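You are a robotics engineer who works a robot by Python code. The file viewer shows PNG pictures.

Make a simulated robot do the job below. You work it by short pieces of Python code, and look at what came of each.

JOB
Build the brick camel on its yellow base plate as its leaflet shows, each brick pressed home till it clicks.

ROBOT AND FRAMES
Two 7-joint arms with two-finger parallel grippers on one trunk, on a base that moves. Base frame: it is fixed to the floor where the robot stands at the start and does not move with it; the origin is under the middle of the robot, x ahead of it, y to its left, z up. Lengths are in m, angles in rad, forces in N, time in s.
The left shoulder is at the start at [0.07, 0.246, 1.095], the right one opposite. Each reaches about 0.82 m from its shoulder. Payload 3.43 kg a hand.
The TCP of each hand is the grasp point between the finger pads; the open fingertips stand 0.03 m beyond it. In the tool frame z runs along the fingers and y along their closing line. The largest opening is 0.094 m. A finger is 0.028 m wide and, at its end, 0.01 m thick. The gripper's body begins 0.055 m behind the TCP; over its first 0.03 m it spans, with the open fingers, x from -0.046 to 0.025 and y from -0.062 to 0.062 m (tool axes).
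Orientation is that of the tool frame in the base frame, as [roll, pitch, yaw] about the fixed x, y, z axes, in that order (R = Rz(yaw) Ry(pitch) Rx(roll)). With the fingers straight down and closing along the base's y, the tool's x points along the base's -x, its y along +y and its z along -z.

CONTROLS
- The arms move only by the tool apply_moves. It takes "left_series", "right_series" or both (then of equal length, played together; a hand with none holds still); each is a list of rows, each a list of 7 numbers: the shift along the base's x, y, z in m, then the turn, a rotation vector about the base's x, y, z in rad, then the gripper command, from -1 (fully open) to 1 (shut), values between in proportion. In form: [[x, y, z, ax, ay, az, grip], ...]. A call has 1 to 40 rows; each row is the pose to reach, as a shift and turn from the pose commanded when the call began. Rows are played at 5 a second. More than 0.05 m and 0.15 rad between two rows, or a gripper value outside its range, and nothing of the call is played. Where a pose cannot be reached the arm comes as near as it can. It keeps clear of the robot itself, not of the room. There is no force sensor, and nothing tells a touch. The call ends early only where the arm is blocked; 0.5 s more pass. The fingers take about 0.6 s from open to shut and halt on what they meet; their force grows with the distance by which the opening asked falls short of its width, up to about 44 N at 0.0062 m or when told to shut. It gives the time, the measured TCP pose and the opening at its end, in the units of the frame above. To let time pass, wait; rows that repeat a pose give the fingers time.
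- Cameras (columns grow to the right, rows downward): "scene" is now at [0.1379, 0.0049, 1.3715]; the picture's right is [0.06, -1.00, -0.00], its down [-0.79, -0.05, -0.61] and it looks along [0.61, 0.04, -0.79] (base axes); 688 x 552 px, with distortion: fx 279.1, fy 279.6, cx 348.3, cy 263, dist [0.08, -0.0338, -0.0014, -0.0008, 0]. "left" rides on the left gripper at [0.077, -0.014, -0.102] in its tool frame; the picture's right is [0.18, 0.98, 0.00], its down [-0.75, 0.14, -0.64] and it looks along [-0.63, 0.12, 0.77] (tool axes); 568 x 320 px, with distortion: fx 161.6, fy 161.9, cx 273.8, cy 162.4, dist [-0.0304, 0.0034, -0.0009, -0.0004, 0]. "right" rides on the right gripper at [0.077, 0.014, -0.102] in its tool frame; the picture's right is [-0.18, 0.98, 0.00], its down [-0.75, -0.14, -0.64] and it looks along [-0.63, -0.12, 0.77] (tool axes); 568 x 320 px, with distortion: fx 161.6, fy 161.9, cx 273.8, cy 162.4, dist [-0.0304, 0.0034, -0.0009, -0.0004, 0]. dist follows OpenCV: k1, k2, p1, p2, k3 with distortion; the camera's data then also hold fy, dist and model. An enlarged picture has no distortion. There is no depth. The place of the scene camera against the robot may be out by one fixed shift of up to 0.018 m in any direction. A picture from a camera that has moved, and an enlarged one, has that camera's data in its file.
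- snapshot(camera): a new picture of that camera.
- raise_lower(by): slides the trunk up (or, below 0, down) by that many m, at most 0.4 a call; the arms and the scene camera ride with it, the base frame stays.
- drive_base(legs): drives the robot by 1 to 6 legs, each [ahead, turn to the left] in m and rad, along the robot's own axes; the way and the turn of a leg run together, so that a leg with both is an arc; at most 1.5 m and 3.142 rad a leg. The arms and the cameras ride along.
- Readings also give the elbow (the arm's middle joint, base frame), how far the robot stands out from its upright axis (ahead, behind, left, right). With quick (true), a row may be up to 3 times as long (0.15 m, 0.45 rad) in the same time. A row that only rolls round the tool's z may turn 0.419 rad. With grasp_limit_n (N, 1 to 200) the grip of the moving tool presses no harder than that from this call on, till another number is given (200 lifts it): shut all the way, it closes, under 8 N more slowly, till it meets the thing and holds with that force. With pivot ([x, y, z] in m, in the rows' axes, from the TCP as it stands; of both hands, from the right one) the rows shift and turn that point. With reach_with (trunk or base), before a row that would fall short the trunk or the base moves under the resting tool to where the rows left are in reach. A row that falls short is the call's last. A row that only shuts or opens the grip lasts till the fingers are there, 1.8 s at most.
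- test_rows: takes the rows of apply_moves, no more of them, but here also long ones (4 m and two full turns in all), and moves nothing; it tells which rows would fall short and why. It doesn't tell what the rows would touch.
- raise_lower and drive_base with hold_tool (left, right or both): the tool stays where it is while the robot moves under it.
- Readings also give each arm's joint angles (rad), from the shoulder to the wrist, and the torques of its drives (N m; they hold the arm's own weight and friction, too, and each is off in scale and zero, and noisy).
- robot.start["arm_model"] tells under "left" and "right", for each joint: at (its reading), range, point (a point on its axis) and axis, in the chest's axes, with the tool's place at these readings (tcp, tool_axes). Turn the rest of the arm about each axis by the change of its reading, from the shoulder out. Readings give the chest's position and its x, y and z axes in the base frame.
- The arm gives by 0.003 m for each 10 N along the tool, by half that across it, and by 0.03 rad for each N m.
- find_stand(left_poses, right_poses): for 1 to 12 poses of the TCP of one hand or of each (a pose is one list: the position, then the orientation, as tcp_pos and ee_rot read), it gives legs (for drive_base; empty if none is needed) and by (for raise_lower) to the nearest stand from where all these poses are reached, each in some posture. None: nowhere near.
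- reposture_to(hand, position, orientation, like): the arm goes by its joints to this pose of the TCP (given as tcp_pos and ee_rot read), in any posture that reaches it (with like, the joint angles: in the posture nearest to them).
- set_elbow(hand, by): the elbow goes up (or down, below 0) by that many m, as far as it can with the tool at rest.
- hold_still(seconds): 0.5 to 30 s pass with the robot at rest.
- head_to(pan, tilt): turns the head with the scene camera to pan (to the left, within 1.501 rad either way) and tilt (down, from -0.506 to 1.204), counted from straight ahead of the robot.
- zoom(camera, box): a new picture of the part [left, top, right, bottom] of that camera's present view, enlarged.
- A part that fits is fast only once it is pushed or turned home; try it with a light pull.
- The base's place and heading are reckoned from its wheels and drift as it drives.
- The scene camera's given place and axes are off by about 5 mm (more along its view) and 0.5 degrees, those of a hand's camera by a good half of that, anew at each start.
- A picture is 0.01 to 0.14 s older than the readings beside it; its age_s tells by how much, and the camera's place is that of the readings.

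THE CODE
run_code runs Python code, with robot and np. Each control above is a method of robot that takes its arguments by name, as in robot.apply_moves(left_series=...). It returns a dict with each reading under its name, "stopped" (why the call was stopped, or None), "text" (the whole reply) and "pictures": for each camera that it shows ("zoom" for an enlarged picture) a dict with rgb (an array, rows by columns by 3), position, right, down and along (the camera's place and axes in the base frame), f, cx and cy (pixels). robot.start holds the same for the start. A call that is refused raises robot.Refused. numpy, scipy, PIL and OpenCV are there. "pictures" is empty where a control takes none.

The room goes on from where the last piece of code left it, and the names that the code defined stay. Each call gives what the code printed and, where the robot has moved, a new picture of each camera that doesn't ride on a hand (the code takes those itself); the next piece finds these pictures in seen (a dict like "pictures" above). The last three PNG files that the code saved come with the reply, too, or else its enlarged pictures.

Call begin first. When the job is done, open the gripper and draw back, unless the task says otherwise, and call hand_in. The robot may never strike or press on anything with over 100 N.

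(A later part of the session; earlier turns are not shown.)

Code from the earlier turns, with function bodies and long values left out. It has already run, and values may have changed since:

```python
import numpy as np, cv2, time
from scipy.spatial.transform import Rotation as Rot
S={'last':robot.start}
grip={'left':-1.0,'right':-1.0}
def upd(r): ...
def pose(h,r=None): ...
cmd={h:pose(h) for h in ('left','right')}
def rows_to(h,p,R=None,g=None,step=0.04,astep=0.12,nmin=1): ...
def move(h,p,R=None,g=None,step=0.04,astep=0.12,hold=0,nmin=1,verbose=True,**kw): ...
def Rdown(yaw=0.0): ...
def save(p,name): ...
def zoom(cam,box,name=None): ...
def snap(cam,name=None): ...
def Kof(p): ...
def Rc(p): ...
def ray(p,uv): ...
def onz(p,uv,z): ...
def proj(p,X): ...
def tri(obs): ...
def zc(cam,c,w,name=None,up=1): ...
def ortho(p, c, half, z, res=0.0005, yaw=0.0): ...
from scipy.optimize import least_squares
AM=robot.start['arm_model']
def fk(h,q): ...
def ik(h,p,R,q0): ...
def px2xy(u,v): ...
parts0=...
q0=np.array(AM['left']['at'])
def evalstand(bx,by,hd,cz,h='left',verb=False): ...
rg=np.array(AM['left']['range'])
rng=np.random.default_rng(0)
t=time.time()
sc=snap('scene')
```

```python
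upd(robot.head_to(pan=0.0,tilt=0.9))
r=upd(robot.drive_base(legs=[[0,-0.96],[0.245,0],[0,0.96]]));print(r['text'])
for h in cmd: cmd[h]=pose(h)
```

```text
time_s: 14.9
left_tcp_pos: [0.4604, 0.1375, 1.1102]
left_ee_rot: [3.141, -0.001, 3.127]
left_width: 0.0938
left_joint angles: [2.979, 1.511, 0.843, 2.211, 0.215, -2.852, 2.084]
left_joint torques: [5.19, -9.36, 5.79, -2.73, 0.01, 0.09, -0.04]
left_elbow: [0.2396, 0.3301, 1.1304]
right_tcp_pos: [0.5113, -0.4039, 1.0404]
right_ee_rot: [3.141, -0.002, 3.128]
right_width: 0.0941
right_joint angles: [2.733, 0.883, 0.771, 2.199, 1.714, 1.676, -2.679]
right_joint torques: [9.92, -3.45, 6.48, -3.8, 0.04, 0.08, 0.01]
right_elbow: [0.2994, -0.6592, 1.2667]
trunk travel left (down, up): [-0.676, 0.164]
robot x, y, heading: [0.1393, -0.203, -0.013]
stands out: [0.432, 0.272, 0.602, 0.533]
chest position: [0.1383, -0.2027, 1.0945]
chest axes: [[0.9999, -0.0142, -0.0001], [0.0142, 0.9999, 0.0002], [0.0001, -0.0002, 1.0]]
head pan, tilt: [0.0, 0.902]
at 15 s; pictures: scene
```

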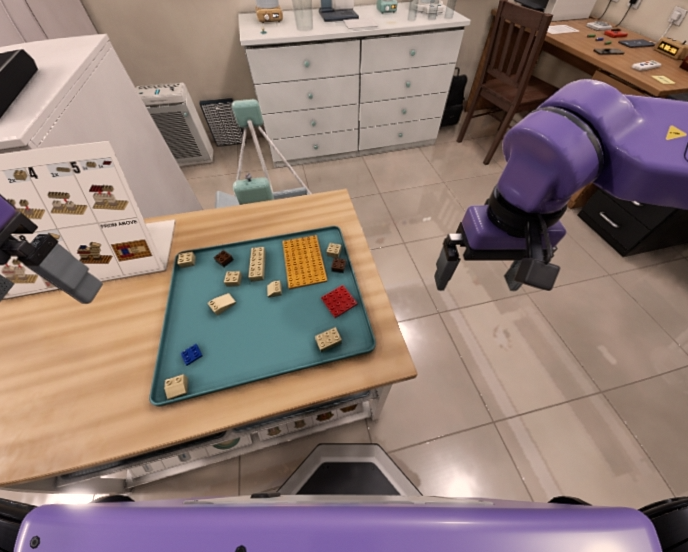

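```python
def move(h,p,R=None,g=None,step=0.04,astep=0.12,hold=0,nmin=1,verbose=True,**kw):
    rows=rows_to(h,p,R,g,step,astep,nmin)
    rows+= [rows[-1]]*hold
    assert len(rows)<=40,len(rows)
    rows=[[float(x) for x in r] for r in rows]
    r=upd(robot.apply_moves(**{h+'_series':rows},**kw))
    grip[h]=rows[-1][6]
    cmd[h]=(np.array(p,float), cmd[h][1] if R is None else R)
    pm,Rm=pose(h)
    odd=[l for l in r['text'].split('\n') if ('reach' in l or 'block' in l or 'short' in l or 'back' in l)]
    if verbose or r['stopped'] or odd: print(h,'at',pm,'w',r[h+'_width'],'err mm',np.round((pm-cmd[h][0])*1000,1),'mrad',np.round((Rm*cmd[h][1].inv()).as_rotvec()*1000,0),'q',np.round(r[h+'_joint angles'],2),r['stopped'] or '',odd or '')
    if odd or r['stopped']:
        cmd[h]=pose(h); raise RuntimeError('move fell short / stopped')
    return r
move('left',[0.62,0.02,1.02],Rdown(0.1))
move('left',[0.75,-0.095,0.92],Rdown(0.216))
L=snap('left','a.png')
z=zoom('left',[174,10,374,180],'b.png');print(z['rgb'].shape,z['f'],z['cx'],z['cy'])
```

```text
left at [0.6205 0.0205 1.0208] w 0.0938 err mm [0.5 0.5 0.8] mrad [-1.  5. -2.] q [ 2.28  0.9   1.05  1.84 -0.56 -1.85  1.52]  
left at [ 0.7506 -0.0954  0.9196] w 0.0938 err mm [ 0.6 -0.4 -0.4] mrad [-3. -2. -3.] q [ 1.87  0.33  1.1   1.16 -0.67 -1.62  1.44]  
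(319, 568, 3) 294.5 283.3 286.5
at 19 s; pictures: scene, a.png, b.png
```

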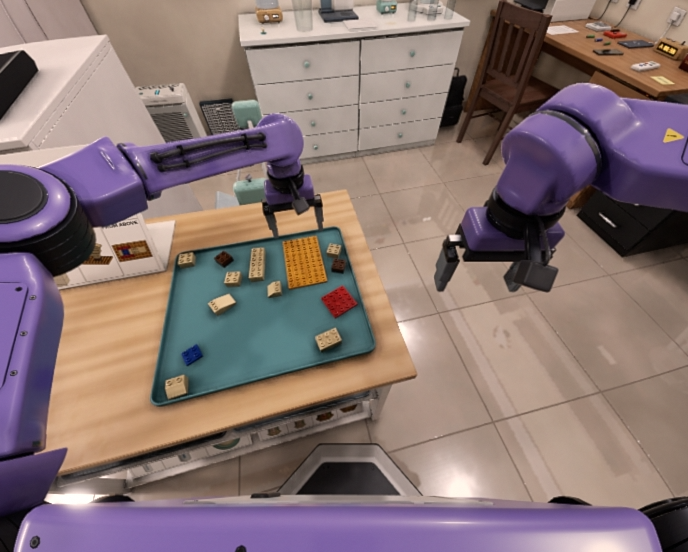

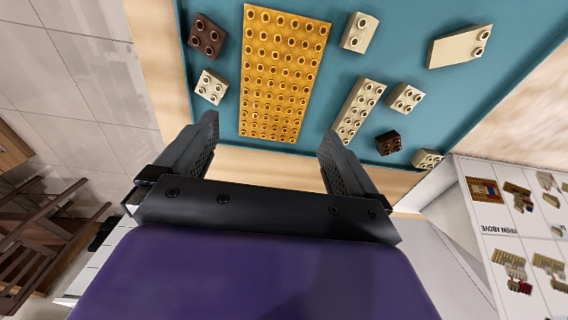

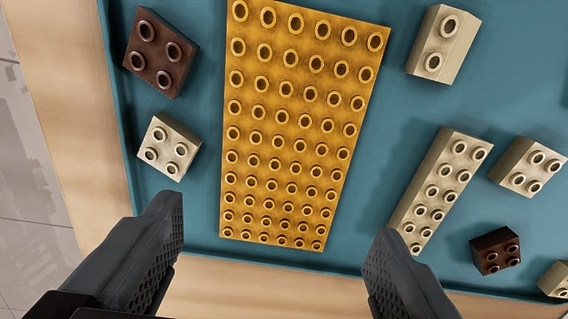

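```python
zc('left',(280,50),95,'a.png',2)
zc('left',(215,62),150,'b.png',2)
zc('left',(410,140),110,'c.png',2)
print(robot.zoom(camera='left',box=[200,20,295,73])['text'])
```

```text
5.72 times; it has an f, cx and cy of its own
at 19 s; pictures: a.png, b.png, c.png
```

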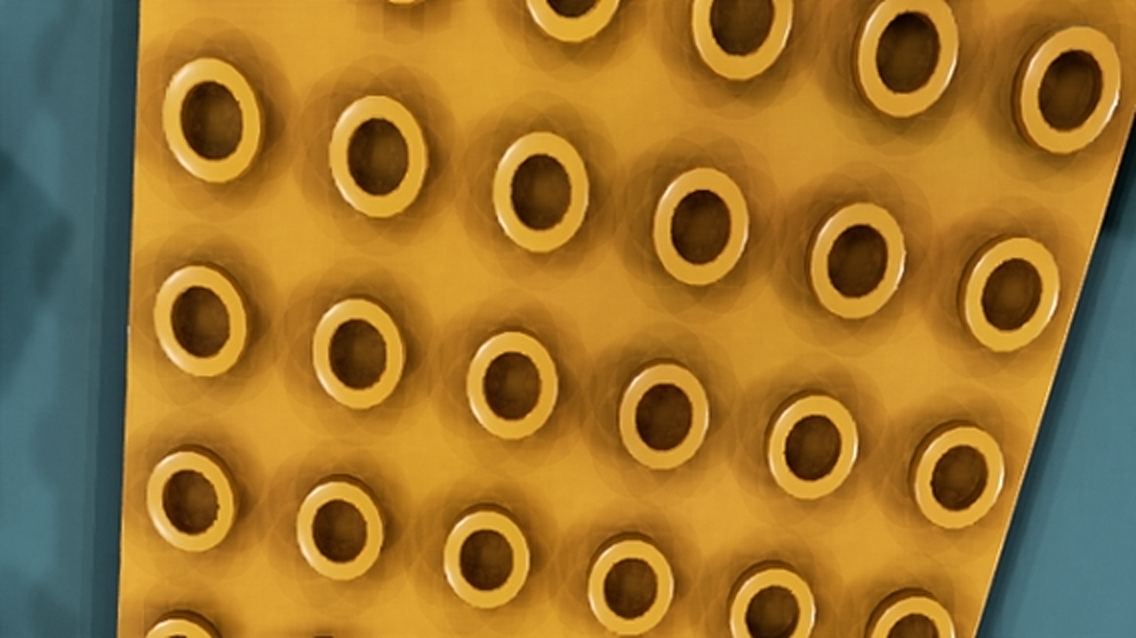

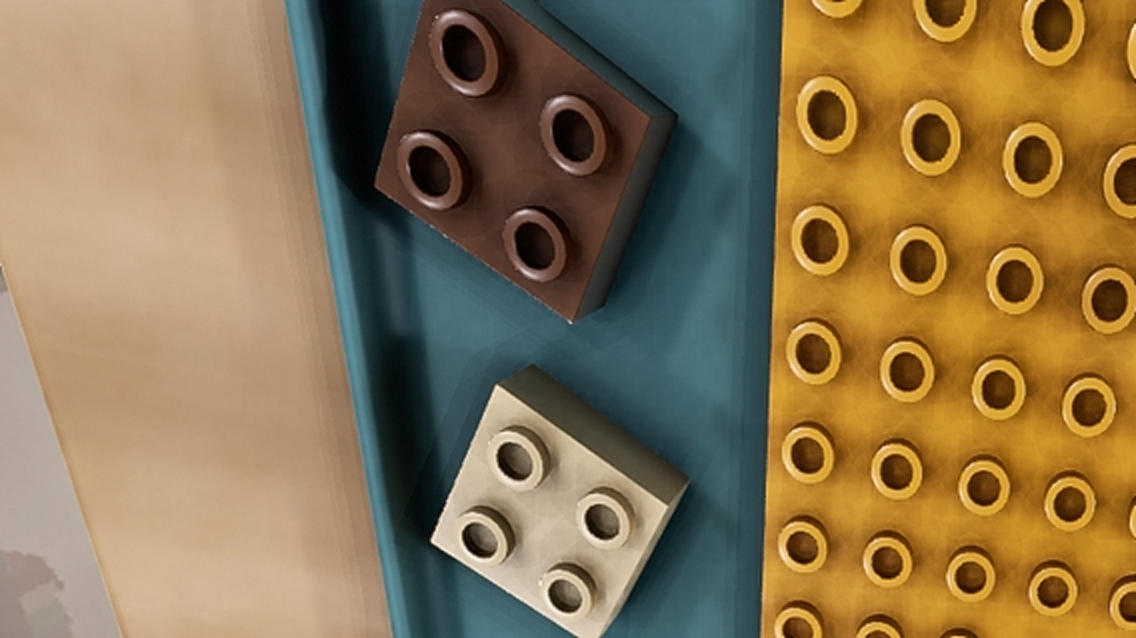

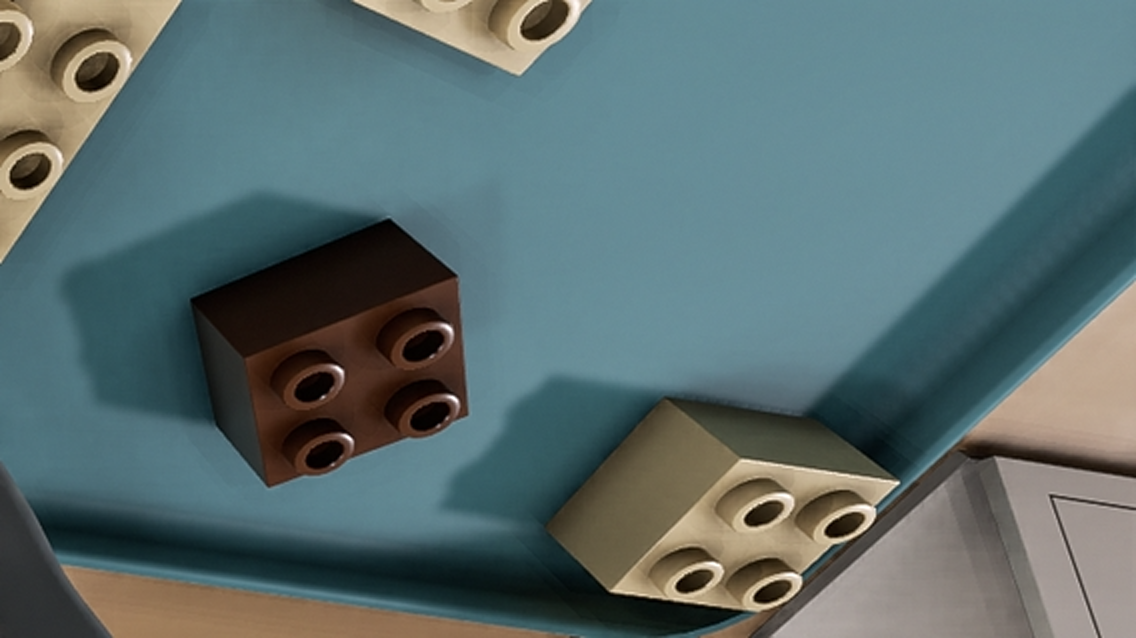

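```python
from scipy import ndimage as ndi
PITCH=0.016;RIN=0.00305
def projf(p,X):
    X=np.asarray(X,float);sh=X.shape[:-1];P=X.reshape(-1,3)
    Xc=(P-p['position'])@Rc(p); K,d=Kof(p)
    x=Xc[:,0]/Xc[:,2];y=Xc[:,1]/Xc[:,2];r2=x*x+y*y
    f=1+d[0]*r2+d[1]*r2*r2+d[4]*r2**3
    xd=x*f+2*d[2]*x*y+d[3]*(r2+2*x*x);yd=y*f+d[2]*(r2+2*y*y)+2*d[3]*x*y
    return np.stack([K[0,0]*xd+K[0,2],K[1,1]*yd+K[1,2]],-1).reshape(*sh,2)
def lum(p):
    if 'lum' not in p: p['lum']=np.log(p['rgb'].astype(np.float32).max(2)+12)
    return p['lum']
def samp(im,uv):
    return ndi.map_coordinates(im,[uv[...,1],uv[...,0]],order=1,mode='nearest')
def inside(p,uv,m=2):
    h,w=p['rgb'].shape[:2];return (uv[...,0]>m)&(uv[...,0]<w-1-m)&(uv[...,1]>m)&(uv[...,1]<h-1-m)
def findstud(p,X,Rm=np.eye(3),search=0.004,rin=None):
    rin=rin or RIN
    e1,e2=Rm[:,0],Rm[:,1];im=lum(p);X=np.array(X,float)
    res=0.0002;n=int((search+0.0052)/res);a=np.arange(-n,n+1)*res
    A,B=np.meshgrid(a,a,indexing='ij')
    uv=projf(p,X+A[...,None]*e1+B[...,None]*e2)
    if not inside(p,uv[n,n],6): return None
    pat=samp(im,uv).astype(np.float32)
    m=int(0.005/res);rr=np.hypot(*np.meshgrid(np.arange(-m,m+1)*res,np.arange(-m,m+1)*res))
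    ring=((rr>rin+0.0002)&(rr<rin+0.0013)).astype(np.float32);hole=((rr<rin-0.0002)&(rr>rin-0.0018)).astype(np.float32)
    k=ring/ring.sum()-hole/hole.sum()
    sc_=cv2.matchTemplate(pat,k,cv2.TM_CCORR)
    i,j=np.unravel_index(sc_.argmax(),sc_.shape);score=sc_.max()
    c=np.array([a[i+m],a[j+m]])
    th=np.linspace(0,2*np.pi,48,endpoint=False);D=np.stack([np.cos(th),np.sin(th)],1)
    r=rin
    for it,w in enumerate((0.0009,0.0006)):
        rs=r+np.linspace(-w,w,37)
        Q=c+D[:,None,:]*rs[None,:,None]
        uv=projf(p,X+Q[...,:1]*e1+Q[...,1:]*e2)
        if not inside(p,uv).all(): return None
        pr=ndi.gaussian_filter1d(np.exp(samp(im,uv)),2.0,axis=1,order=1,mode='nearest')
        j=pr.argmax(1);g=pr.max(1)
        ww=np.clip(pr-0.5*g[:,None],0,None);re=(ww*rs).sum(1)/(ww.sum(1)+1e-9)
        ok=(j>1)&(j<35)&(g>0.25*np.median(g))&(g>0)
        if ok.sum()<24: return None
        M=np.c_[D,np.ones(48)];wt=ok*1.0
        for _ in range(5):
            s=np.linalg.lstsq(M*wt[:,None],re*wt,rcond=None)[0];e=re-M@s;wt=ok/np.sqrt(1+(e/0.0001)**2)
        c=c+s[:2];r=s[2]
    Xc=X+c[0]*e1+c[1]*e2
    return dict(X=Xc,uv=projf(p,Xc),r=r,score=float(score),rms=float(np.sqrt(np.mean(np.minimum(e[ok]**2,0.0004**2)))),n=int(ok.sum()))
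def grid(nx,ny): return np.array([[(i-(nx-1)/2)*PITCH,(j-(ny-1)/2)*PITCH,0] for i in range(nx) for j in range(ny)])
def Rz(a): return Rot.from_euler('z',a).as_matrix()
def zoom_to(cam,full,X,margin=6,minw=None):
    uv=projf(full,X).reshape(-1,2);H,W=full['rgb'].shape[:2]
    lo=np.maximum(uv.min(0)-margin,0);hi=np.minimum(uv.max(0)+margin,[W,H])
    return zoom(cam,[lo[0],lo[1],hi[0],hi[1]])
# first guess from corner studs in L
for uv in [(251,14),(322,30),(244,133),(292,139)]: print(onz(L,uv,0.80))
```

```text
[ 0.67470402 -0.15285173  0.8       ]
[ 0.65737822 -0.07832338  0.8       ]
[ 0.81185116 -0.12037837  0.8       ]
[ 0.79245308 -0.0464781   0.8       ]
at 19 s; pictures: none, as the robot has not moved
```

```python
def fit_flat(obs,pts,x0,fixz=False):
    # obs: list of (p,idx,uv); x=(x,y,z,yaw) of the stud-top plane
    def f(x):
        z=x0[2] if fixz else x[2]
        P=pts@Rz(x[3]).T+[x[0],x[1],z]
        return np.concatenate([((projf(p,P[ii])-uv)/p['f']*np.linalg.norm(P[ii]-p['position'],axis=1)[:,None]*1000).ravel() for p,ii,uv in obs]+[[(x[2]-x0[2])*1e-3]])
    s=least_squares(f,x0,loss='soft_l1',f_scale=0.15,x_scale=[1e-3,1e-3,1e-3,1e-2])
    x=s.x.copy()
    if fixz:x[2]=x0[2]
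    return x,float(np.sqrt(np.mean(s.fun**2)))
def detect(p,P,Rm=np.eye(3),search=0.004,minscore=0.12,maxrms=0.00022):
    ii=[];uv=[];rr=[]
    for i,X in enumerate(P):
        d=findstud(p,X,Rm,search)
        if d and d['score']>minscore and d['rms']<maxrms and abs(d['r']-RIN)<0.0005: ii.append(i);uv.append(d['uv']);rr.append((d['r'],d['score'],d['rms']))
    return np.array(ii,int),np.array(uv).reshape(-1,2),np.array(rr)
def draw(p,uvs=(),segs=(),up=2,name='a.png',col=(255,0,0),flip=False):
    im=cv2.resize(p['rgb'],None,fx=up,fy=up,interpolation=cv2.INTER_CUBIC)
    f=lambda q:tuple(int(round(((v+.5)*up-.5)*16)) for v in q)
    for q in uvs: cv2.circle(im,f(q),32,col,-1,cv2.LINE_AA,4)
    for s in segs:
        c=s[2] if len(s)>2 else (0,255,0)
        cv2.line(im,f(s[0]),f(s[1]),c,1,cv2.LINE_AA,4)
    if flip: im=im[::-1,::-1].copy()
    if name: save(im,name)
    return im
G=grid(10,6)
plate=np.array([0.7355,-0.0995,0.795,0.236])
def world(pts,x): return pts@Rz(x[3]).T+x[:3]
obs=[]
for part in (G[:18],G[18:36],G[36:]):
    z=zoom_to('left',L,world(part,plate),8)
    ii,uv,rr=detect(z,world(G,plate));obs.append((z,ii,uv));print(len(ii),z['f'],np.median(rr,0))
draw(z,uv)
plate,e=fit_flat(obs,G,plate);print(plate,e)
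```

```text
19 757.8 [2.98288679e-03 9.13162887e-01 3.28347667e-05]
22 959.6 [2.97924364e-03 9.20403868e-01 2.92211019e-05]
26 974.3 [2.98492418e-03 9.59448785e-01 2.99541414e-05]
[ 0.73612246 -0.09868446  0.79527993  0.22730616] 0.034910832349163326
at 19 s; pictures: a.png
```

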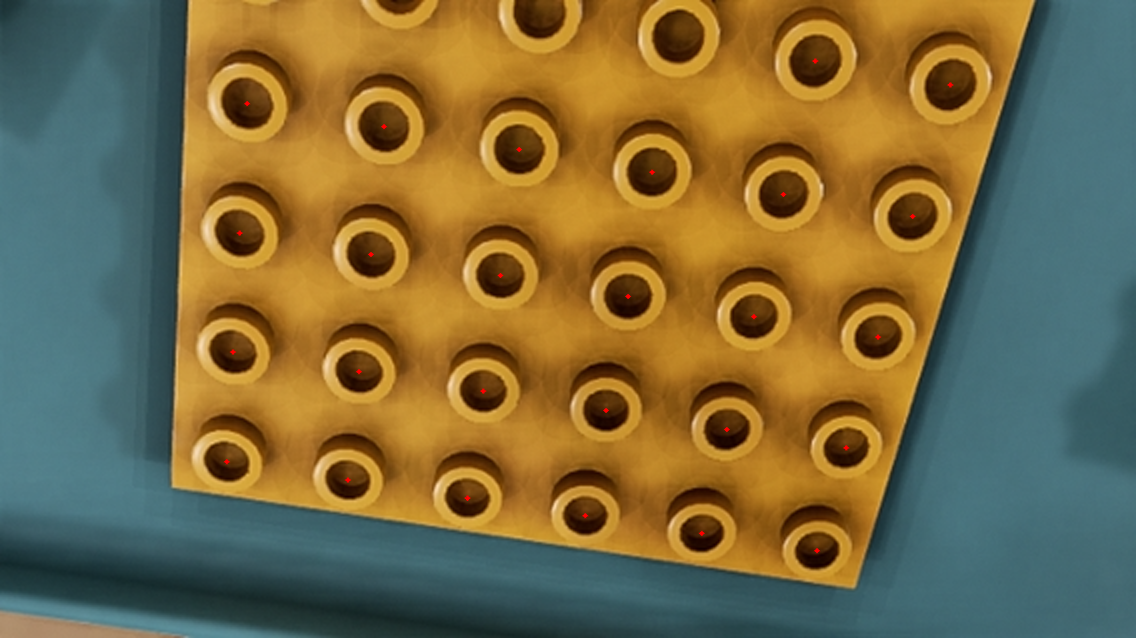

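```python
RIN=0.00298
def view_plate(cam='left',search=0.004):
    full=snap(cam);obs=[]
    for part in (G[:18],G[18:36],G[36:]):
        uv=projf(full,world(part,plate))
        if inside(full,uv).sum()<3: continue
        z=zoom_to(cam,full,world(part,plate)[inside(full,uv)],8)
        ii,uv,rr=detect(z,world(G,plate),search=search,minscore=0.4,maxrms=0.00012)
        if len(ii): obs.append((z,ii,uv))
    return full,obs
cal=[]
def calshot(h='left'):
    r=upd(robot.hold_still(seconds=0.5))
    full,obs=view_plate(h)
    x,e=fit_flat(obs,G,plate)
    cal.append(dict(h=h,tcp=pose(h),cmd=cmd[h],full={k:v for k,v in full.items() if k not in('rgb','lum')},obs=[({k:v for k,v in p.items() if k not in('rgb','lum')},ii,uv) for p,ii,uv in obs]))
    print('   n',sum(len(o[1]) for o in obs),np.round(x,4),round(e,3))
calshot()
c0=np.array([0.736,-0.0987,0])
def tilt(ax,ay): return Rot.from_rotvec([ax,ay,0])
for dp,yaw,tl in [((0.0,0,0.87),0.227,(0,0)),((0.03,0.0,0.89),0.227,(0,0)),((-0.03,0.03,0.90),0.227,(0,0)),((0,0,0.89),0.9,(0,0)),((0,0,0.89),1.6,(0,0)),((0,0,0.89),-0.5,(0,0)),((0,0,0.89),-1.2,(0,0))]:
    move('left',c0+dp,tilt(*tl)*Rdown(yaw));calshot()
```

```text
n 66 [ 0.736  -0.0986  0.7955  0.2274] 0.022
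left at [ 0.735  -0.0981  0.8695] w 0.0938 err mm [-1.   0.6 -0.5] mrad [-1. -2.  3.] q [ 1.82  0.34  1.06  1.24 -0.76 -1.5   1.45]  
   n 67 [ 0.7365 -0.0987  0.7932  0.2281] 0.041
left at [ 0.7647 -0.0993  0.8877] w 0.0938 err mm [-1.3 -0.6 -2.3] mrad [-2. -0.  2.] q [ 1.8   0.26  1.07  1.04 -0.67 -1.58  1.38]  
   n 62 [ 0.7364 -0.0985  0.795   0.2285] 0.023
left at [ 0.7038 -0.0691  0.8977] w 0.0938 err mm [-2.2 -0.4 -2.3] mrad [-1. -4.  2.] q [ 1.94  0.5   1.03  1.47 -0.76 -1.51  1.51]  
   n 66 [ 0.7354 -0.0982  0.7951  0.2293] 0.032
left at [ 0.7352 -0.0996  0.8893] w 0.0938 err mm [-0.8 -0.9 -0.7] mrad [ 0. -1. -1.] q [ 1.93  0.3   0.93  1.25 -0.63 -1.45  2.07]  
   n 113 [ 0.738  -0.0997  0.7945  0.2295] 0.029
left at [ 0.7351 -0.0994  0.8897] w 0.0938 err mm [-0.9 -0.7 -0.3] mrad [ 1.  1. -2.] q [ 2.02  0.23  0.78  1.25 -0.5  -1.36  2.68]  
   n 128 [ 0.7411 -0.0978  0.794   0.2274] 0.019
left at [ 0.7344 -0.0984  0.8902] w 0.0938 err mm [-1.6  0.3  0.2] mrad [ 2.  0. -1.] q [ 1.77  0.39  1.21  1.25 -0.81 -1.63  0.8 ]  
   n 92 [ 0.7351 -0.0972  0.7942  0.2272] 0.023
left at [ 0.7363 -0.0987  0.8914] w 0.0938 err mm [0.3 0.  1.4] mrad [-1.  1. -2.] q [ 1.69  0.4   1.34  1.24 -0.88 -1.72  0.15]  
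   n 47 [ 0.7351 -0.0933  0.7946  0.228 ] 0.022
at 35 s; pictures: scene, 092_zoom.png, 093_zoom.png, 094_zoom.png
```

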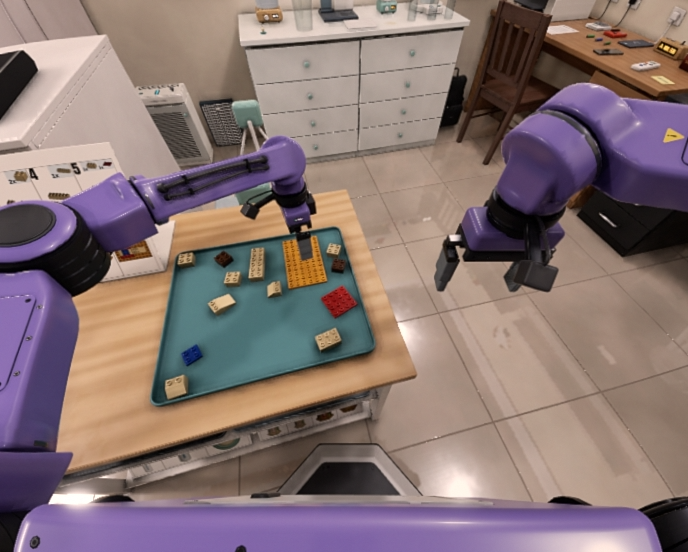

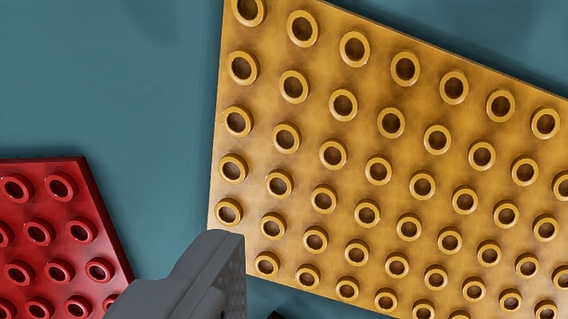

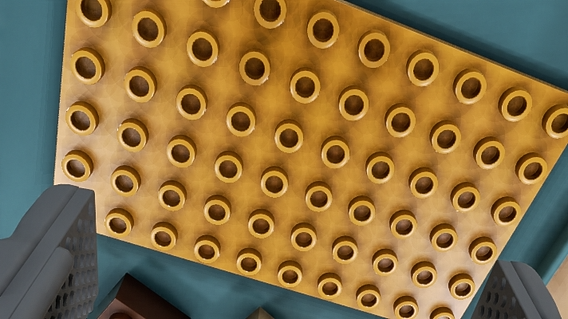

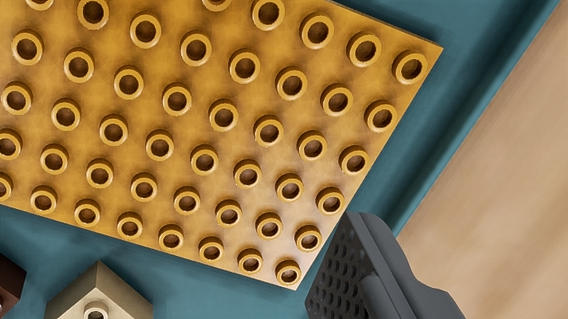

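```python
for dp,yaw,tl in [((0.0,0,0.91),0.227,(0.3,0)),((0.0,0.0,0.91),0.227,(-0.3,0)),((-0.01,0.0,0.90),0.227,(0,0.2)),((0,0,0.89),0.227,(0,-0.35)),((0,0,0.95),0.227,(0,0)),((0.02,0,0.87),0.227,(0,0))]:
    move('left',c0+dp,tilt(*tl)*Rdown(yaw));calshot()
def pnp(obs,x0):
    # plate pose (6dof) in the given camera frame
    p0=obs[0][0];Rg=Rc(p0);o=p0['position']
    def f(x):
        P=G@(Rot.from_rotvec(x[3:]).as_matrix()@Rz(x0[3])).T+x[:3]
        return np.concatenate([(projf(p,P[ii])-uv).ravel() for p,ii,uv in obs])
    s=least_squares(f,np.r_[x0[:3],0,0,0],loss='soft_l1',f_scale=0.3,x_scale=1e-3)
    Rp=Rot.from_rotvec(s.x[3:]).as_matrix()@Rz(x0[3])
    return Rg.T@Rp,Rg.T@(s.x[:3]-o),np.sqrt(np.mean(s.fun**2))
def T(R,t):
    M=np.eye(4);M[:3,:3]=R.as_matrix() if isinstance(R,Rot) else R;M[:3,3]=t;return M
def Tv(x): return T(Rot.from_rotvec(x[3:6]),x[:3])
inv=np.linalg.inv
for c in cal:
    Rp,tp,e=pnp(c['obs'],plate);c['Tcp']=T(Rp,tp);c['Tg']=T(Rc(c['full']),c['full']['position']);c['Tt']=T(c['tcp'][1],c['tcp'][0])
    M=inv(c['Tt'])@c['Tg'];print(round(e,2),np.round(M[:3,3]*1000,2),np.round(Rot.from_matrix(M[:3,:3]).as_rotvec(),4))
```

```text
left at [ 0.7351 -0.0986  0.9098] w 0.0938 err mm [-0.9  0.1 -0.2] mrad [-2. -4.  2.] q [ 1.93  0.15  0.95  1.14 -0.65 -1.77  1.61]  
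   n 57 [ 0.7356 -0.0973  0.7933  0.2287] 0.025
left at [ 0.7362 -0.0987  0.9109] w 0.0938 err mm [0.2 0.  0.9] mrad [ 2.  2. -1.] q [ 1.81  0.52  1.19  1.32 -0.66 -1.4   1.3 ]  
   n 75 [ 0.7358 -0.0991  0.7949  0.2281] 0.028
left at [ 0.7259 -0.099   0.9013] w 0.0938 err mm [-0.1 -0.3  1.3] mrad [-4.  1. -3.] q [ 1.8   0.28  1.1   1.06 -0.47 -1.81  1.46]  
   n 67 [ 0.7356 -0.0982  0.7946  0.229 ] 0.035
left at [ 0.7342 -0.0977  0.8915] w 0.0938 err mm [-1.8  1.   1.5] mrad [1. 1. 4.] q [ 1.96  0.46  0.98  1.59 -1.22 -1.18  1.68]  
   n 67 [ 0.7368 -0.099   0.7937  0.2276] 0.039
left at [ 0.7358 -0.0991  0.9498] w 0.0938 err mm [-0.2 -0.4 -0.2] mrad [-1. -3.  1.] q [ 1.96  0.34  1.07  1.23 -0.6  -1.65  1.49]  
   n 70 [ 0.7355 -0.0982  0.7939  0.229 ] 0.048
left at [ 0.7555 -0.099   0.8693] w 0.0938 err mm [-0.5 -0.3 -0.7] mrad [ 1. -1.  1.] q [ 1.8   0.28  1.04  1.1  -0.7  -1.52  1.39]  
   n 64 [ 0.7355 -0.0979  0.794   0.2296] 0.028
0.09 [  78.18  -14.22 -102.98] [-0.5781 -0.4808  1.3262]
0.1 [  75.71  -15.18 -100.33] [-0.5772 -0.4808  1.3273]
0.07 [  75.73  -14.12 -102.63] [-0.5775 -0.4809  1.3263]
0.13 [  76.65  -14.52 -102.93] [-0.5795 -0.4802  1.3257]
0.07 [  77.54  -14.43 -101.87] [-0.5792 -0.4827  1.3237]
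0.05 [  76.61  -15.54 -101.54] [-0.5791 -0.4796  1.3246]
0.06 [  75.85  -13.81 -100.63] [-0.579  -0.4846  1.3248]
0.06 [  77.75  -13.7  -101.15] [-0.58   -0.4805  1.3257]
0.1 [  76.45  -13.32 -101.32] [-0.5786 -0.4783  1.3252]
0.08 [  77.78  -15.04 -100.35] [-0.5789 -0.4813  1.3246]
0.15 [  77.1   -13.95 -100.2 ] [-0.5817 -0.4825  1.3253]
0.08 [ 76.47 -16.41 -99.24] [-0.5818 -0.4844  1.3235]
0.12 [  76.28  -15.05 -100.84] [-0.5786 -0.478   1.3254]
0.09 [  76.5   -14.69 -101.64] [-0.5807 -0.4797  1.3248]
at 48 s; pictures: scene, 129_zoom.png, 130_zoom.png, 131_zoom.png
```

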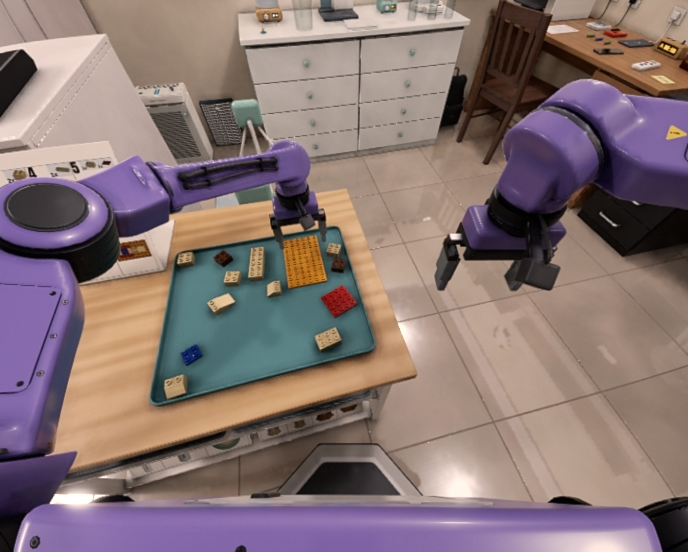

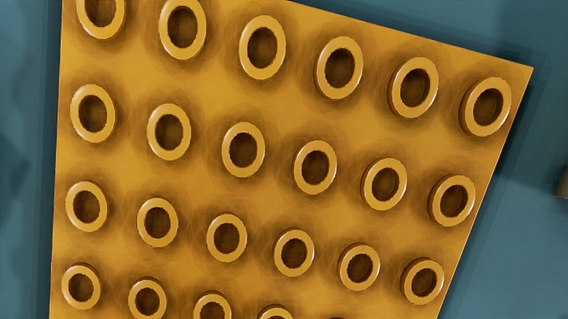

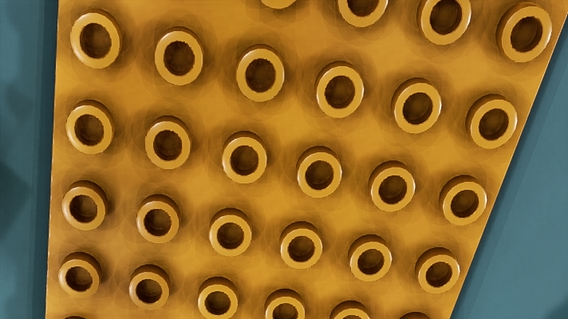

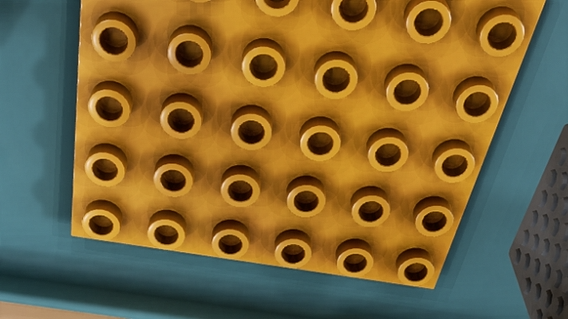

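```python
def Tinv6(M): return np.r_[M[:3,3],Rot.from_matrix(M[:3,:3]).as_rotvec()]
def Tavg(Ms): return T(Rot.from_matrix([M[:3,:3] for M in Ms]).mean(),np.mean([M[:3,3] for M in Ms],0))
Mn=Tavg([inv(c['Tt'])@c['Tg'] for c in cal]);print(Tinv6(Mn))
for c in cal: c['Tc']=T(c['cmd'][1],c['cmd'][0])
def handeye(key,cal=cal,verb=True):
    def res(x):
        M=Mn@Tv(x[:6]);Tp=T(Rot.from_rotvec([x[10],x[11],0]).as_matrix()@Rz(x[9]),x[6:9]);out=[]
        for c in cal:
            Tv_=Tp@inv(c['Tcp'])@inv(M);A=key(c)
            out.append(np.r_[Tv_[:3,3]-A[:3,3],Rot.from_matrix(Tv_[:3,:3]@A[:3,:3].T).as_rotvec()]*1000)
        return np.array(out)
    s=least_squares(lambda x:(res(x)*[1,1,1,.4,.4,.4]).ravel(),np.r_[np.zeros(6),plate,0,0],x_scale=1e-3)
    print('mount',np.round(s.x[:6]*1000,2),'plate',np.round(s.x[6:],4),'std',np.round(res(s.x).std(0),2))
    if verb: print(np.round(res(s.x),1))
    return Mn@Tv(s.x[:6]),s.x[6:]
handeye(lambda c:c['Tc']);handeye(lambda c:c['Tt'],verb=False);handeye(lambda c:c['Tg']@inv(Mn),verb=False)
handeye(lambda c:Tavg([c['Tg']@inv(Mn),c['Tt']]),verb=False)
M_,pl_=handeye(lambda c:Tavg([c['Tg']@inv(Mn),c['Tt'],c['Tc']]))
save(np.zeros((8,8,3),np.uint8),'a.png')
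```

```text
[ 0.0767576  -0.01457039 -0.10126033 -0.57927967 -0.48102132  1.32522342]
mount [ 2.93  1.6   1.5  -2.07 -3.32  1.45] plate [ 7.380e-01 -9.520e-02  7.945e-01  2.256e-01 -5.000e-04 -6.000e-04] std [0.42 0.31 0.71 1.8  1.55 2.13]
[[-0.  -0.3  0.2 -3.6 -0.7 -3. ]
 [ 0.3  0.2 -0.6 -0.6 -1.7  1.3]
 [-0.1 -0.2 -1.5 -0.8 -0.4  0.8]
 [-0.6 -0.1 -1.3 -1.4  0.8  0.7]
 [-0.2 -0.3  0.   1.2 -1.2 -1.2]
 [-0.3  0.2  0.2  0.2  1.4 -2.1]
 [-0.6  0.4 -0.2  0.2 -0.6  0.4]
 [ 0.3 -0.   1.2  1.9  1.5 -0.9]
 [-0.1  0.5  0.3 -0.4 -2.6  2.4]
 [ 0.2  0.4  0.6  0.4  2.8 -0.4]
 [ 0.5  0.   0.5 -3.1  1.8 -4.2]
 [-0.  -0.1  0.6  2.   0.9  4.5]
 [-0.3 -0.3 -0.1  2.9 -2.2  1. ]
 [ 0.9 -0.6  0.   1.4  0.5  0.8]]
mount [ 2.4   1.44  2.24 -0.52 -2.18  2.74] plate [ 7.374e-01 -9.540e-02  7.935e-01  2.249e-01  1.000e-04  6.000e-04] std [0.61 0.44 0.62 1.14 1.86 1.02]
mount [ 2.03  4.12 -0.04 -0.62 -1.39  1.06] plate [ 7.382e-01 -9.550e-02  7.971e-01  2.267e-01 -4.000e-04  2.000e-04] std [0.41 0.4  0.54 1.   1.36 0.8 ]
mount [ 2.21  2.78  1.1  -0.57 -1.78  1.89] plate [ 7.378e-01 -9.550e-02  7.953e-01  2.258e-01 -2.000e-04  4.000e-04] std [0.39 0.29 0.34 0.9  1.39 0.78]
mount [ 2.45  2.39  1.23 -1.07 -2.29  1.74] plate [ 7.379e-01 -9.540e-02  7.950e-01  2.257e-01 -3.000e-04  1.000e-04] std [0.29 0.26 0.27 0.99 1.13 0.92]
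[[-0.5  0.  -0.2 -1.8  0.8 -0.6]
 [ 0.  -0.   0.1  0.2 -1.3 -0. ]
 [-0.1 -0.  -0.5  0.1  0.1 -0.2]
 [ 0.3  0.  -0.4 -1.1  1.5 -0.5]
 [-0.   0.1  0.1  1.5 -0.5 -0.8]
 [-0.3  0.   0.3 -0.   0.7  0.3]
 [-0.3  0.6 -0.2 -0.4 -0.7  0.8]
 [-0.  -0.1  0.2  1.5  0.6 -0. ]
 [ 0.1  0.1  0.3 -0.1 -0.5  1.1]
 [-0.2  0.3  0.2 -0.8  0.8  0.1]
 [ 0.2  0.2  0.  -1.   1.  -2. ]
 [ 0.2 -0.2 -0.3  0.6 -1.9  2.1]
 [-0.1 -0.4 -0.   1.6 -1.9  0.1]
 [ 0.7 -0.5  0.4 -0.2  1.6 -0.2]]
at 48 s; pictures: a.png
```

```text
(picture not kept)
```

```python
MC={'left':M_};MN={'left':Mn}
plate=pl_[:4].copy()
def setcam(p,Tc):
    p['position']=Tc[:3,3].copy();p['right']=Tc[:3,0].copy();p['down']=Tc[:3,1].copy();p['along']=Tc[:3,2].copy();p['T']=Tc;return p
def look(h='left',usecmd=True):
    p=snap(h);Tg=T(Rc(p),p['position']);pm,Rm=pose(h)
    Ms=[Tg@inv(MN[h]),T(Rm,pm)]+([T(cmd[h][1],cmd[h][0])] if usecmd else [])
    p['Tt']=Tavg(Ms);p['cam']=h
    return setcam(p,p['Tt']@MC[h])
def zm(full,X,margin=6):
    z=zoom_to(full['cam'],full,X,margin);z['cam']=full['cam'];z['Tt']=full.get('Tt');return setcam(z,full['T'])
def zmc(full,c,w):
    z=zc(full['cam'],c,w);z['cam']=full['cam'];z['Tt']=full.get('Tt');return setcam(z,full['T'])
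def boxpts(c,r,h=0.03): return np.array([[c[0]+a*r,c[1]+b*r,0.784+k*h] for a in(-1,1) for b in(-1,1) for k in (0,1)])
move('left',[0.735,-0.16,0.93],Rdown(0.226))
V=look();save(V,'a.png')
z=zm(V,np.r_[boxpts((0.775,-0.18),0.035),boxpts((0.72,-0.19),0.035)])
zA=z
save(ortho(z,(0.75,-0.17),(0.08,0.08),0.808,0.0002),'b.png')
```

```text
left at [ 0.7337 -0.1611  0.9311] w 0.0938 err mm [-1.3 -1.1  1.1] mrad [ 1. -3.  2.] q [ 1.91  0.18  1.08  1.12 -0.6  -1.62  1.53]
at 50 s; pictures: scene, a.png, b.png
```

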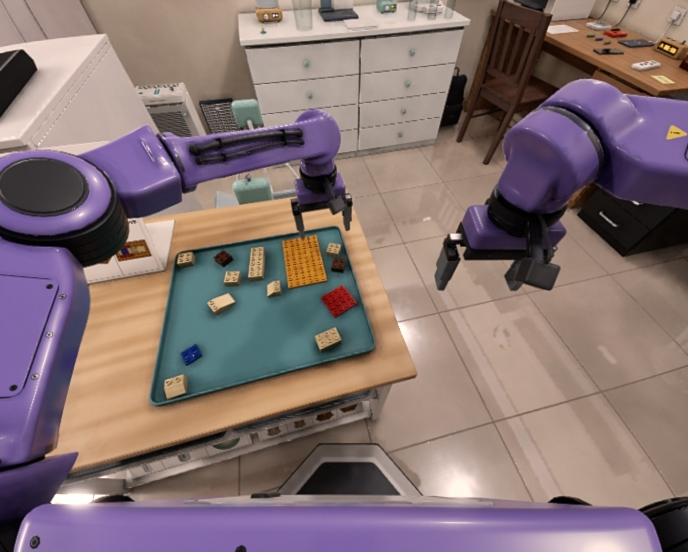

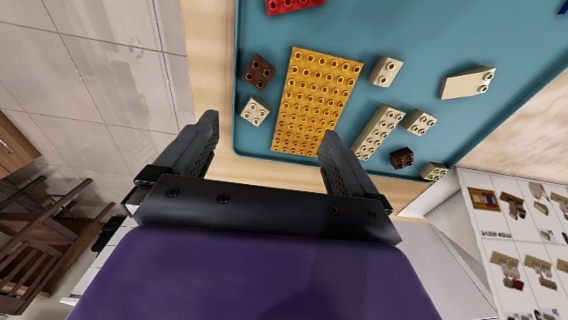

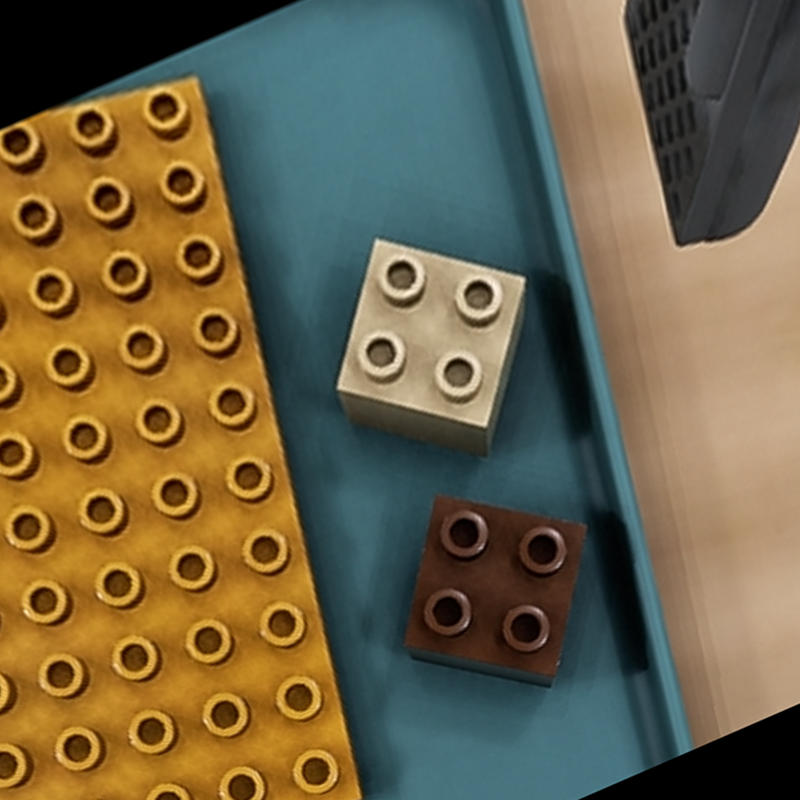

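```python
HB=0.0192;HP=0.0064;SH=0.0045;GAP=0.0001
def model(nx,ny,H,slope=None):
    a=nx*PITCH/2-GAP;b=ny*PITCH/2-GAP
    if slope is None: prof=[(-a,0),(a,0),(a,H),(-a,H)];st=grid(nx,ny)
    else: prof=[(-a,0),(a,0),(a,slope),(-nx*PITCH/2+PITCH,H),(-a,H)];st=grid(nx,ny)[:ny]
    st=st+[0,0,H+SH];n=len(prof)
    N=[]
    for i in range(n):
        d=np.subtract(prof[(i+1)%n],prof[i]);v=np.array([d[1],0,-d[0]]);N.append(v/np.linalg.norm(v))
    E=[]
    for i in range(n):
        x,z=prof[i];x2,z2=prof[(i+1)%n]
        E.append((np.array([x,-b,z]),np.array([x,b,z]),N[i-1],N[i]))
        for s in(-1,1): E.append((np.array([x,s*b,z]),np.array([x2,s*b,z2]),N[i],np.array([0,s,0.])))
    return dict(nx=nx,ny=ny,H=H,studs=st,edges=E,a=a,b=b)
def xf(Tm,P): return np.asarray(P)@Tm[:3,:3].T+Tm[:3,3]
def visedges(p,m,Tm):
    o=xf(inv(Tm),p['position'])
    return [(a,b) for a,b,n1,n2 in m['edges'] if (o-a)@n1>0 or (o-a)@n2>0]
def overlay(p,items,name='a.png',up=2,flip=True):
    uvs=[];segs=[]
    for it in items:
        m,Tm=it[:2];col=it[2] if len(it)>2 else (0,255,0)
        uvs+=list(projf(p,xf(Tm,m['studs'])))
        for a,b in visedges(p,m,Tm):
            q=projf(p,xf(Tm,[a,b]));
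            if np.abs(q).max()<5000: segs.append((q[0],q[1],col))
    return draw(p,[u for u in uvs if np.abs(u).max()<5000],segs,up,name,flip=flip)
def edgepts(p,m,Tm,w=0.0012,sel=None,ds=0.001):
    if 'lg' not in p: p['lg']=np.log(p['rgb'].astype(np.float32)+10)
    out=[]
    for k,(a,b) in enumerate(visedges(p,m,Tm)):
        n=max(3,int(np.linalg.norm(b-a)/ds));P=a+(b-a)*np.linspace(0.06,0.94,n)[:,None]
        if sel is not None: P=P[sel(P)]
        if not len(P): continue
        W=xf(Tm,P);uv=projf(p,W);e=projf(p,xf(Tm,[a,b]));t=e[1]-e[0];t/=np.linalg.norm(t);nr=np.array([-t[1],t[0]])
        wp=w*p['f']/np.mean((W-p['position'])@p['along']);wp=max(wp,2.0);s=np.arange(-wp,wp+.01,0.25)
        Q=uv[:,None,None,:]+s[None,:,None,None]*nr+np.array([-1.5,0,1.5])[None,None,:,None]*t
        g=0
        for ch in range(3): g=g+ndi.gaussian_filter1d(samp(p['lg'][...,ch],Q).mean(2),3.0,axis=1,order=1,mode='nearest')**2
        g=np.sqrt(g)*4;j=g.argmax(1);gm=g.max(1)
        ww=np.clip(g-0.6*gm[:,None],0,None)*(np.abs(s[None]-s[j][:,None])<1.6);so=(ww*s).sum(1)/(ww.sum(1)+1e-9)
        ok=inside(p,Q).all((1,2))&(j>0)&(j<len(s)-1)&(gm>0.04)
        for i in np.where(ok)[0]: out.append((P[i],uv[i]+so[i]*nr,nr,k))
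    return out
def Tflat(x): return T(Rz(x[3]),x[:3])
def pix2xy(u,v,c,half,res): return np.array([c[0]+half[0]-(v+.5)*res,c[1]+half[1]-(u+.5)*res])
m22=model(2,2,HB)
for (u,v,yaw) in [(430,328,-0.245),(494,580,-0.19)]:
    x=np.r_[pix2xy(u,v,(0.75,-0.17),(0.08,0.08),0.0002),0.808,yaw]
    ii,uv,rr=detect(z,world(grid(2,2),x));x,e=fit_flat([(z,ii,uv)],grid(2,2),x);print(ii,x,e,rr.mean(0))
    if u==430: xt=x.copy()
    else: xb=x.copy()
z2=zm(V,boxpts(xt,0.025),2)
overlay(z2,[(m22,Tflat(xt-[0,0,HB+SH,0])),(m22,Tflat(xb-[0,0,HB+SH,0]))])
mpl=model(10,6,HP)
z3=zm(V,world(G[[47,59,29]],plate),10)
overlay(z3,[(mpl,Tflat(plate-[0,0,HP+SH,0]))],'b.png');
```

```text
[0 1 2 3] [ 0.76537004 -0.1759878   0.80761203 -0.25407503] 0.03167178766283608 [3.00346071e-03 9.14961711e-01 8.11581183e-05]
[0 1 2 3] [ 0.71382464 -0.18906426  0.80820516 -0.20634218] 0.030270629983918985 [3.05815165e-03 1.26403865e+00 7.23136309e-05]
at 50 s; pictures: a.png, b.png
```

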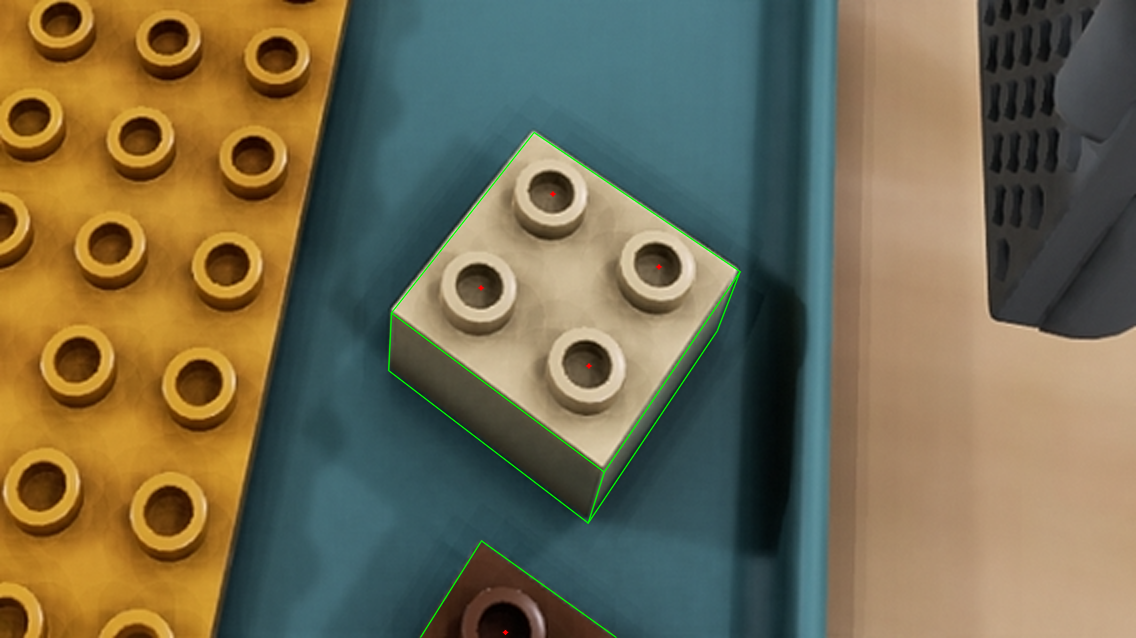

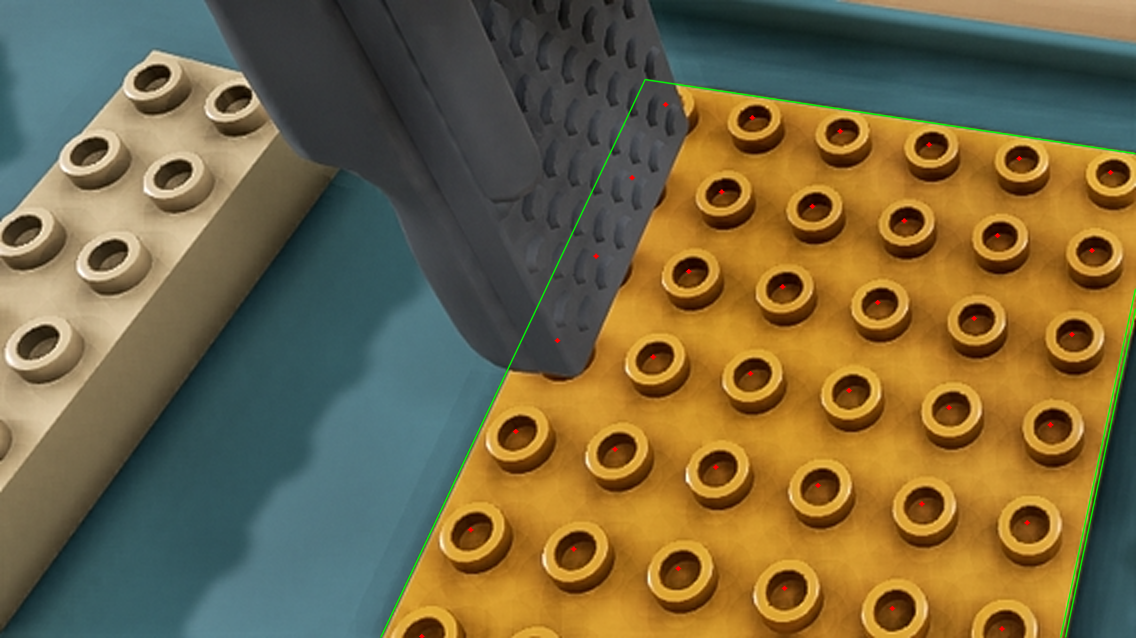

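```python
ZF=0.7842
Rr=Rot.from_euler('z',0.95)*Rot.from_euler('y',-1.2)*Rdown(0)
Cr=np.array([0.745,-0.43,0.89]);pr=Cr-Rr.apply([0.077,0.014,-0.102]);print(pr,Rr.as_matrix().round(2))
rows=rows_to('right',[0.68,-0.42,1.0],Rr,1.0)
print(robot.test_rows(right_series=[[float(x) for x in r] for r in rows])['text'])
rows=rows_to('right',pr,Rr,1.0)
print(robot.test_rows(right_series=[[float(x) for x in r] for r in rows])['text'])
```

```text
[ 0.82791712 -0.33811824  0.92480652] [[-0.21 -0.81  0.54]
 [-0.29  0.58  0.76]
 [-0.93  0.   -0.36]]
right hand would fall short: row 8, 9, 10, 11, 12, 13 (row 8: joint 7 at its end (1 is at the shoulder); short by 0.005 m and 0.052 rad; another posture of the arm reaches the last pose; with reach_with the robot looks for a place from which the rows are in reach)
right hand would fall short: row 10, 11, 12, 13 (row 10: joint 7 at its end (1 is at the shoulder); short by 0.027 m and 0.122 rad; another posture of the arm reaches the last pose; with reach_with the robot looks for a place from which the rows are in reach)
at 50 s; pictures: scene
```

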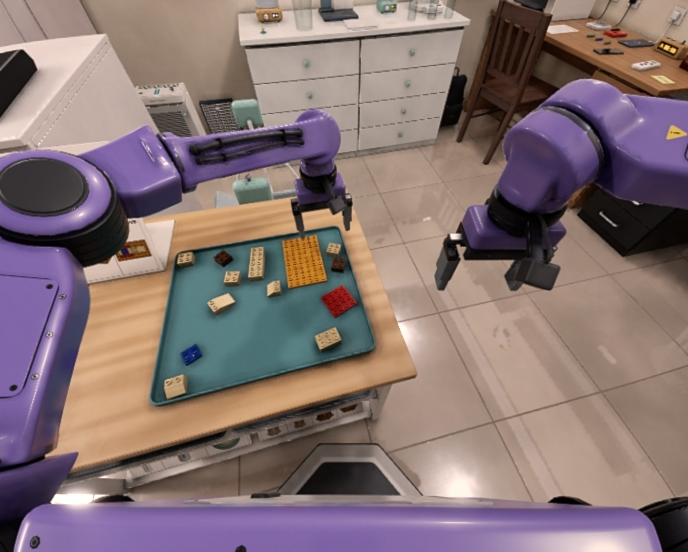

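```python
def chestT():
    r=S['last'];return T(np.array(r['chest axes']).T,np.array(r['chest position']))
def iksols(h,p,R,n=16):
    Tc=inv(chestT())@T(R,p);rg=np.array(AM[h]['range']);sol=[]
    for i in range(n):
        q,e,m=ik(h,Tc[:3,3],Tc[:3,:3],rng.uniform(rg[:,0],rg[:,1]))
        if e<0.5: sol.append((round(m,2),np.round(q,2),np.round(xf(chestT(),fk(h,q)[2][3]),2)))
    return sorted(sol,key=lambda s:-s[0])
for s in iksols('right',pr,Rr,24): print(s)
```

```text
(np.float64(1.15), array([ 1.5 ,  0.74,  1.39,  1.31, -0.27, -0.47, -1.18]), array([ 0.43, -0.63,  1.07]))
(np.float64(1.14), array([ 1.53,  0.74,  1.33,  1.31, -0.18, -0.46, -1.24]), array([ 0.43, -0.63,  1.08]))
(np.float64(1.14), array([ 1.55,  0.74,  1.31,  1.31, -0.16, -0.45, -1.26]), array([ 0.43, -0.63,  1.08]))
(np.float64(1.13), array([ 1.56,  0.73,  1.29,  1.31, -0.11, -0.45, -1.29]), array([ 0.43, -0.63,  1.08]))
(np.float64(0.76), array([1.25, 0.74, 1.78, 1.31, 2.1 , 0.58, 2.  ]), array([ 0.42, -0.63,  1.03]))
(np.float64(0.74), array([ 2.04,  0.33,  0.34,  1.31, -2.05,  0.77,  0.67]), array([ 0.46, -0.54,  1.19]))
(np.float64(0.74), array([1.22, 0.74, 1.82, 1.31, 2.05, 0.6 , 2.01]), array([ 0.42, -0.63,  1.02]))
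(np.float64(0.69), array([ 2.05,  0.29,  0.28,  1.31,  1.58, -0.82, -2.07]), array([ 0.46, -0.53,  1.2 ]))
(np.float64(0.67), array([1.29, 0.75, 1.71, 1.31, 2.19, 0.55, 1.96]), array([ 0.43, -0.63,  1.03]))
(np.float64(0.58), array([1.12, 0.71, 1.98, 1.31, 1.87, 0.67, 2.07]), array([ 0.42, -0.62,  1.  ]))
(np.float64(0.57), array([ 2.08,  0.17,  0.13,  1.31,  1.78, -0.94, -2.05]), array([ 0.47, -0.5 ,  1.21]))
(np.float64(0.52), array([ 1.95,  0.5 ,  0.59,  1.31, -2.34,  0.6 ,  0.84]), array([ 0.45, -0.58,  1.17]))
(np.float64(0.44), array([ 2.09,  0.04, -0.03,  1.31, -1.74,  1.08,  0.55]), array([ 0.47, -0.47,  1.21]))
(np.float64(0.41), array([1.42, 0.75, 1.51, 1.31, 2.46, 0.49, 1.83]), array([ 0.43, -0.63,  1.06]))
(np.float64(0.27), array([1.48, 0.75, 1.42, 1.31, 2.59, 0.47, 1.75]), array([ 0.43, -0.63,  1.07]))
(np.float64(0.01), array([ 0.81, -0.39, -2.55,  1.31, -0.11,  1.83,  1.32]), array([ 0.42, -0.36,  0.92]))
(np.float64(0.01), array([ 0.82, -0.4 , -2.53,  1.31, -0.13,  1.84,  1.31]), array([ 0.42, -0.36,  0.92]))
(np.float64(0.0), array([ 0.8 , -0.38, -2.57,  1.31, -2.09, -1.83, -0.66]), array([ 0.42, -0.36,  0.92]))
at 50 s; pictures: none, as the robot has not moved
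```

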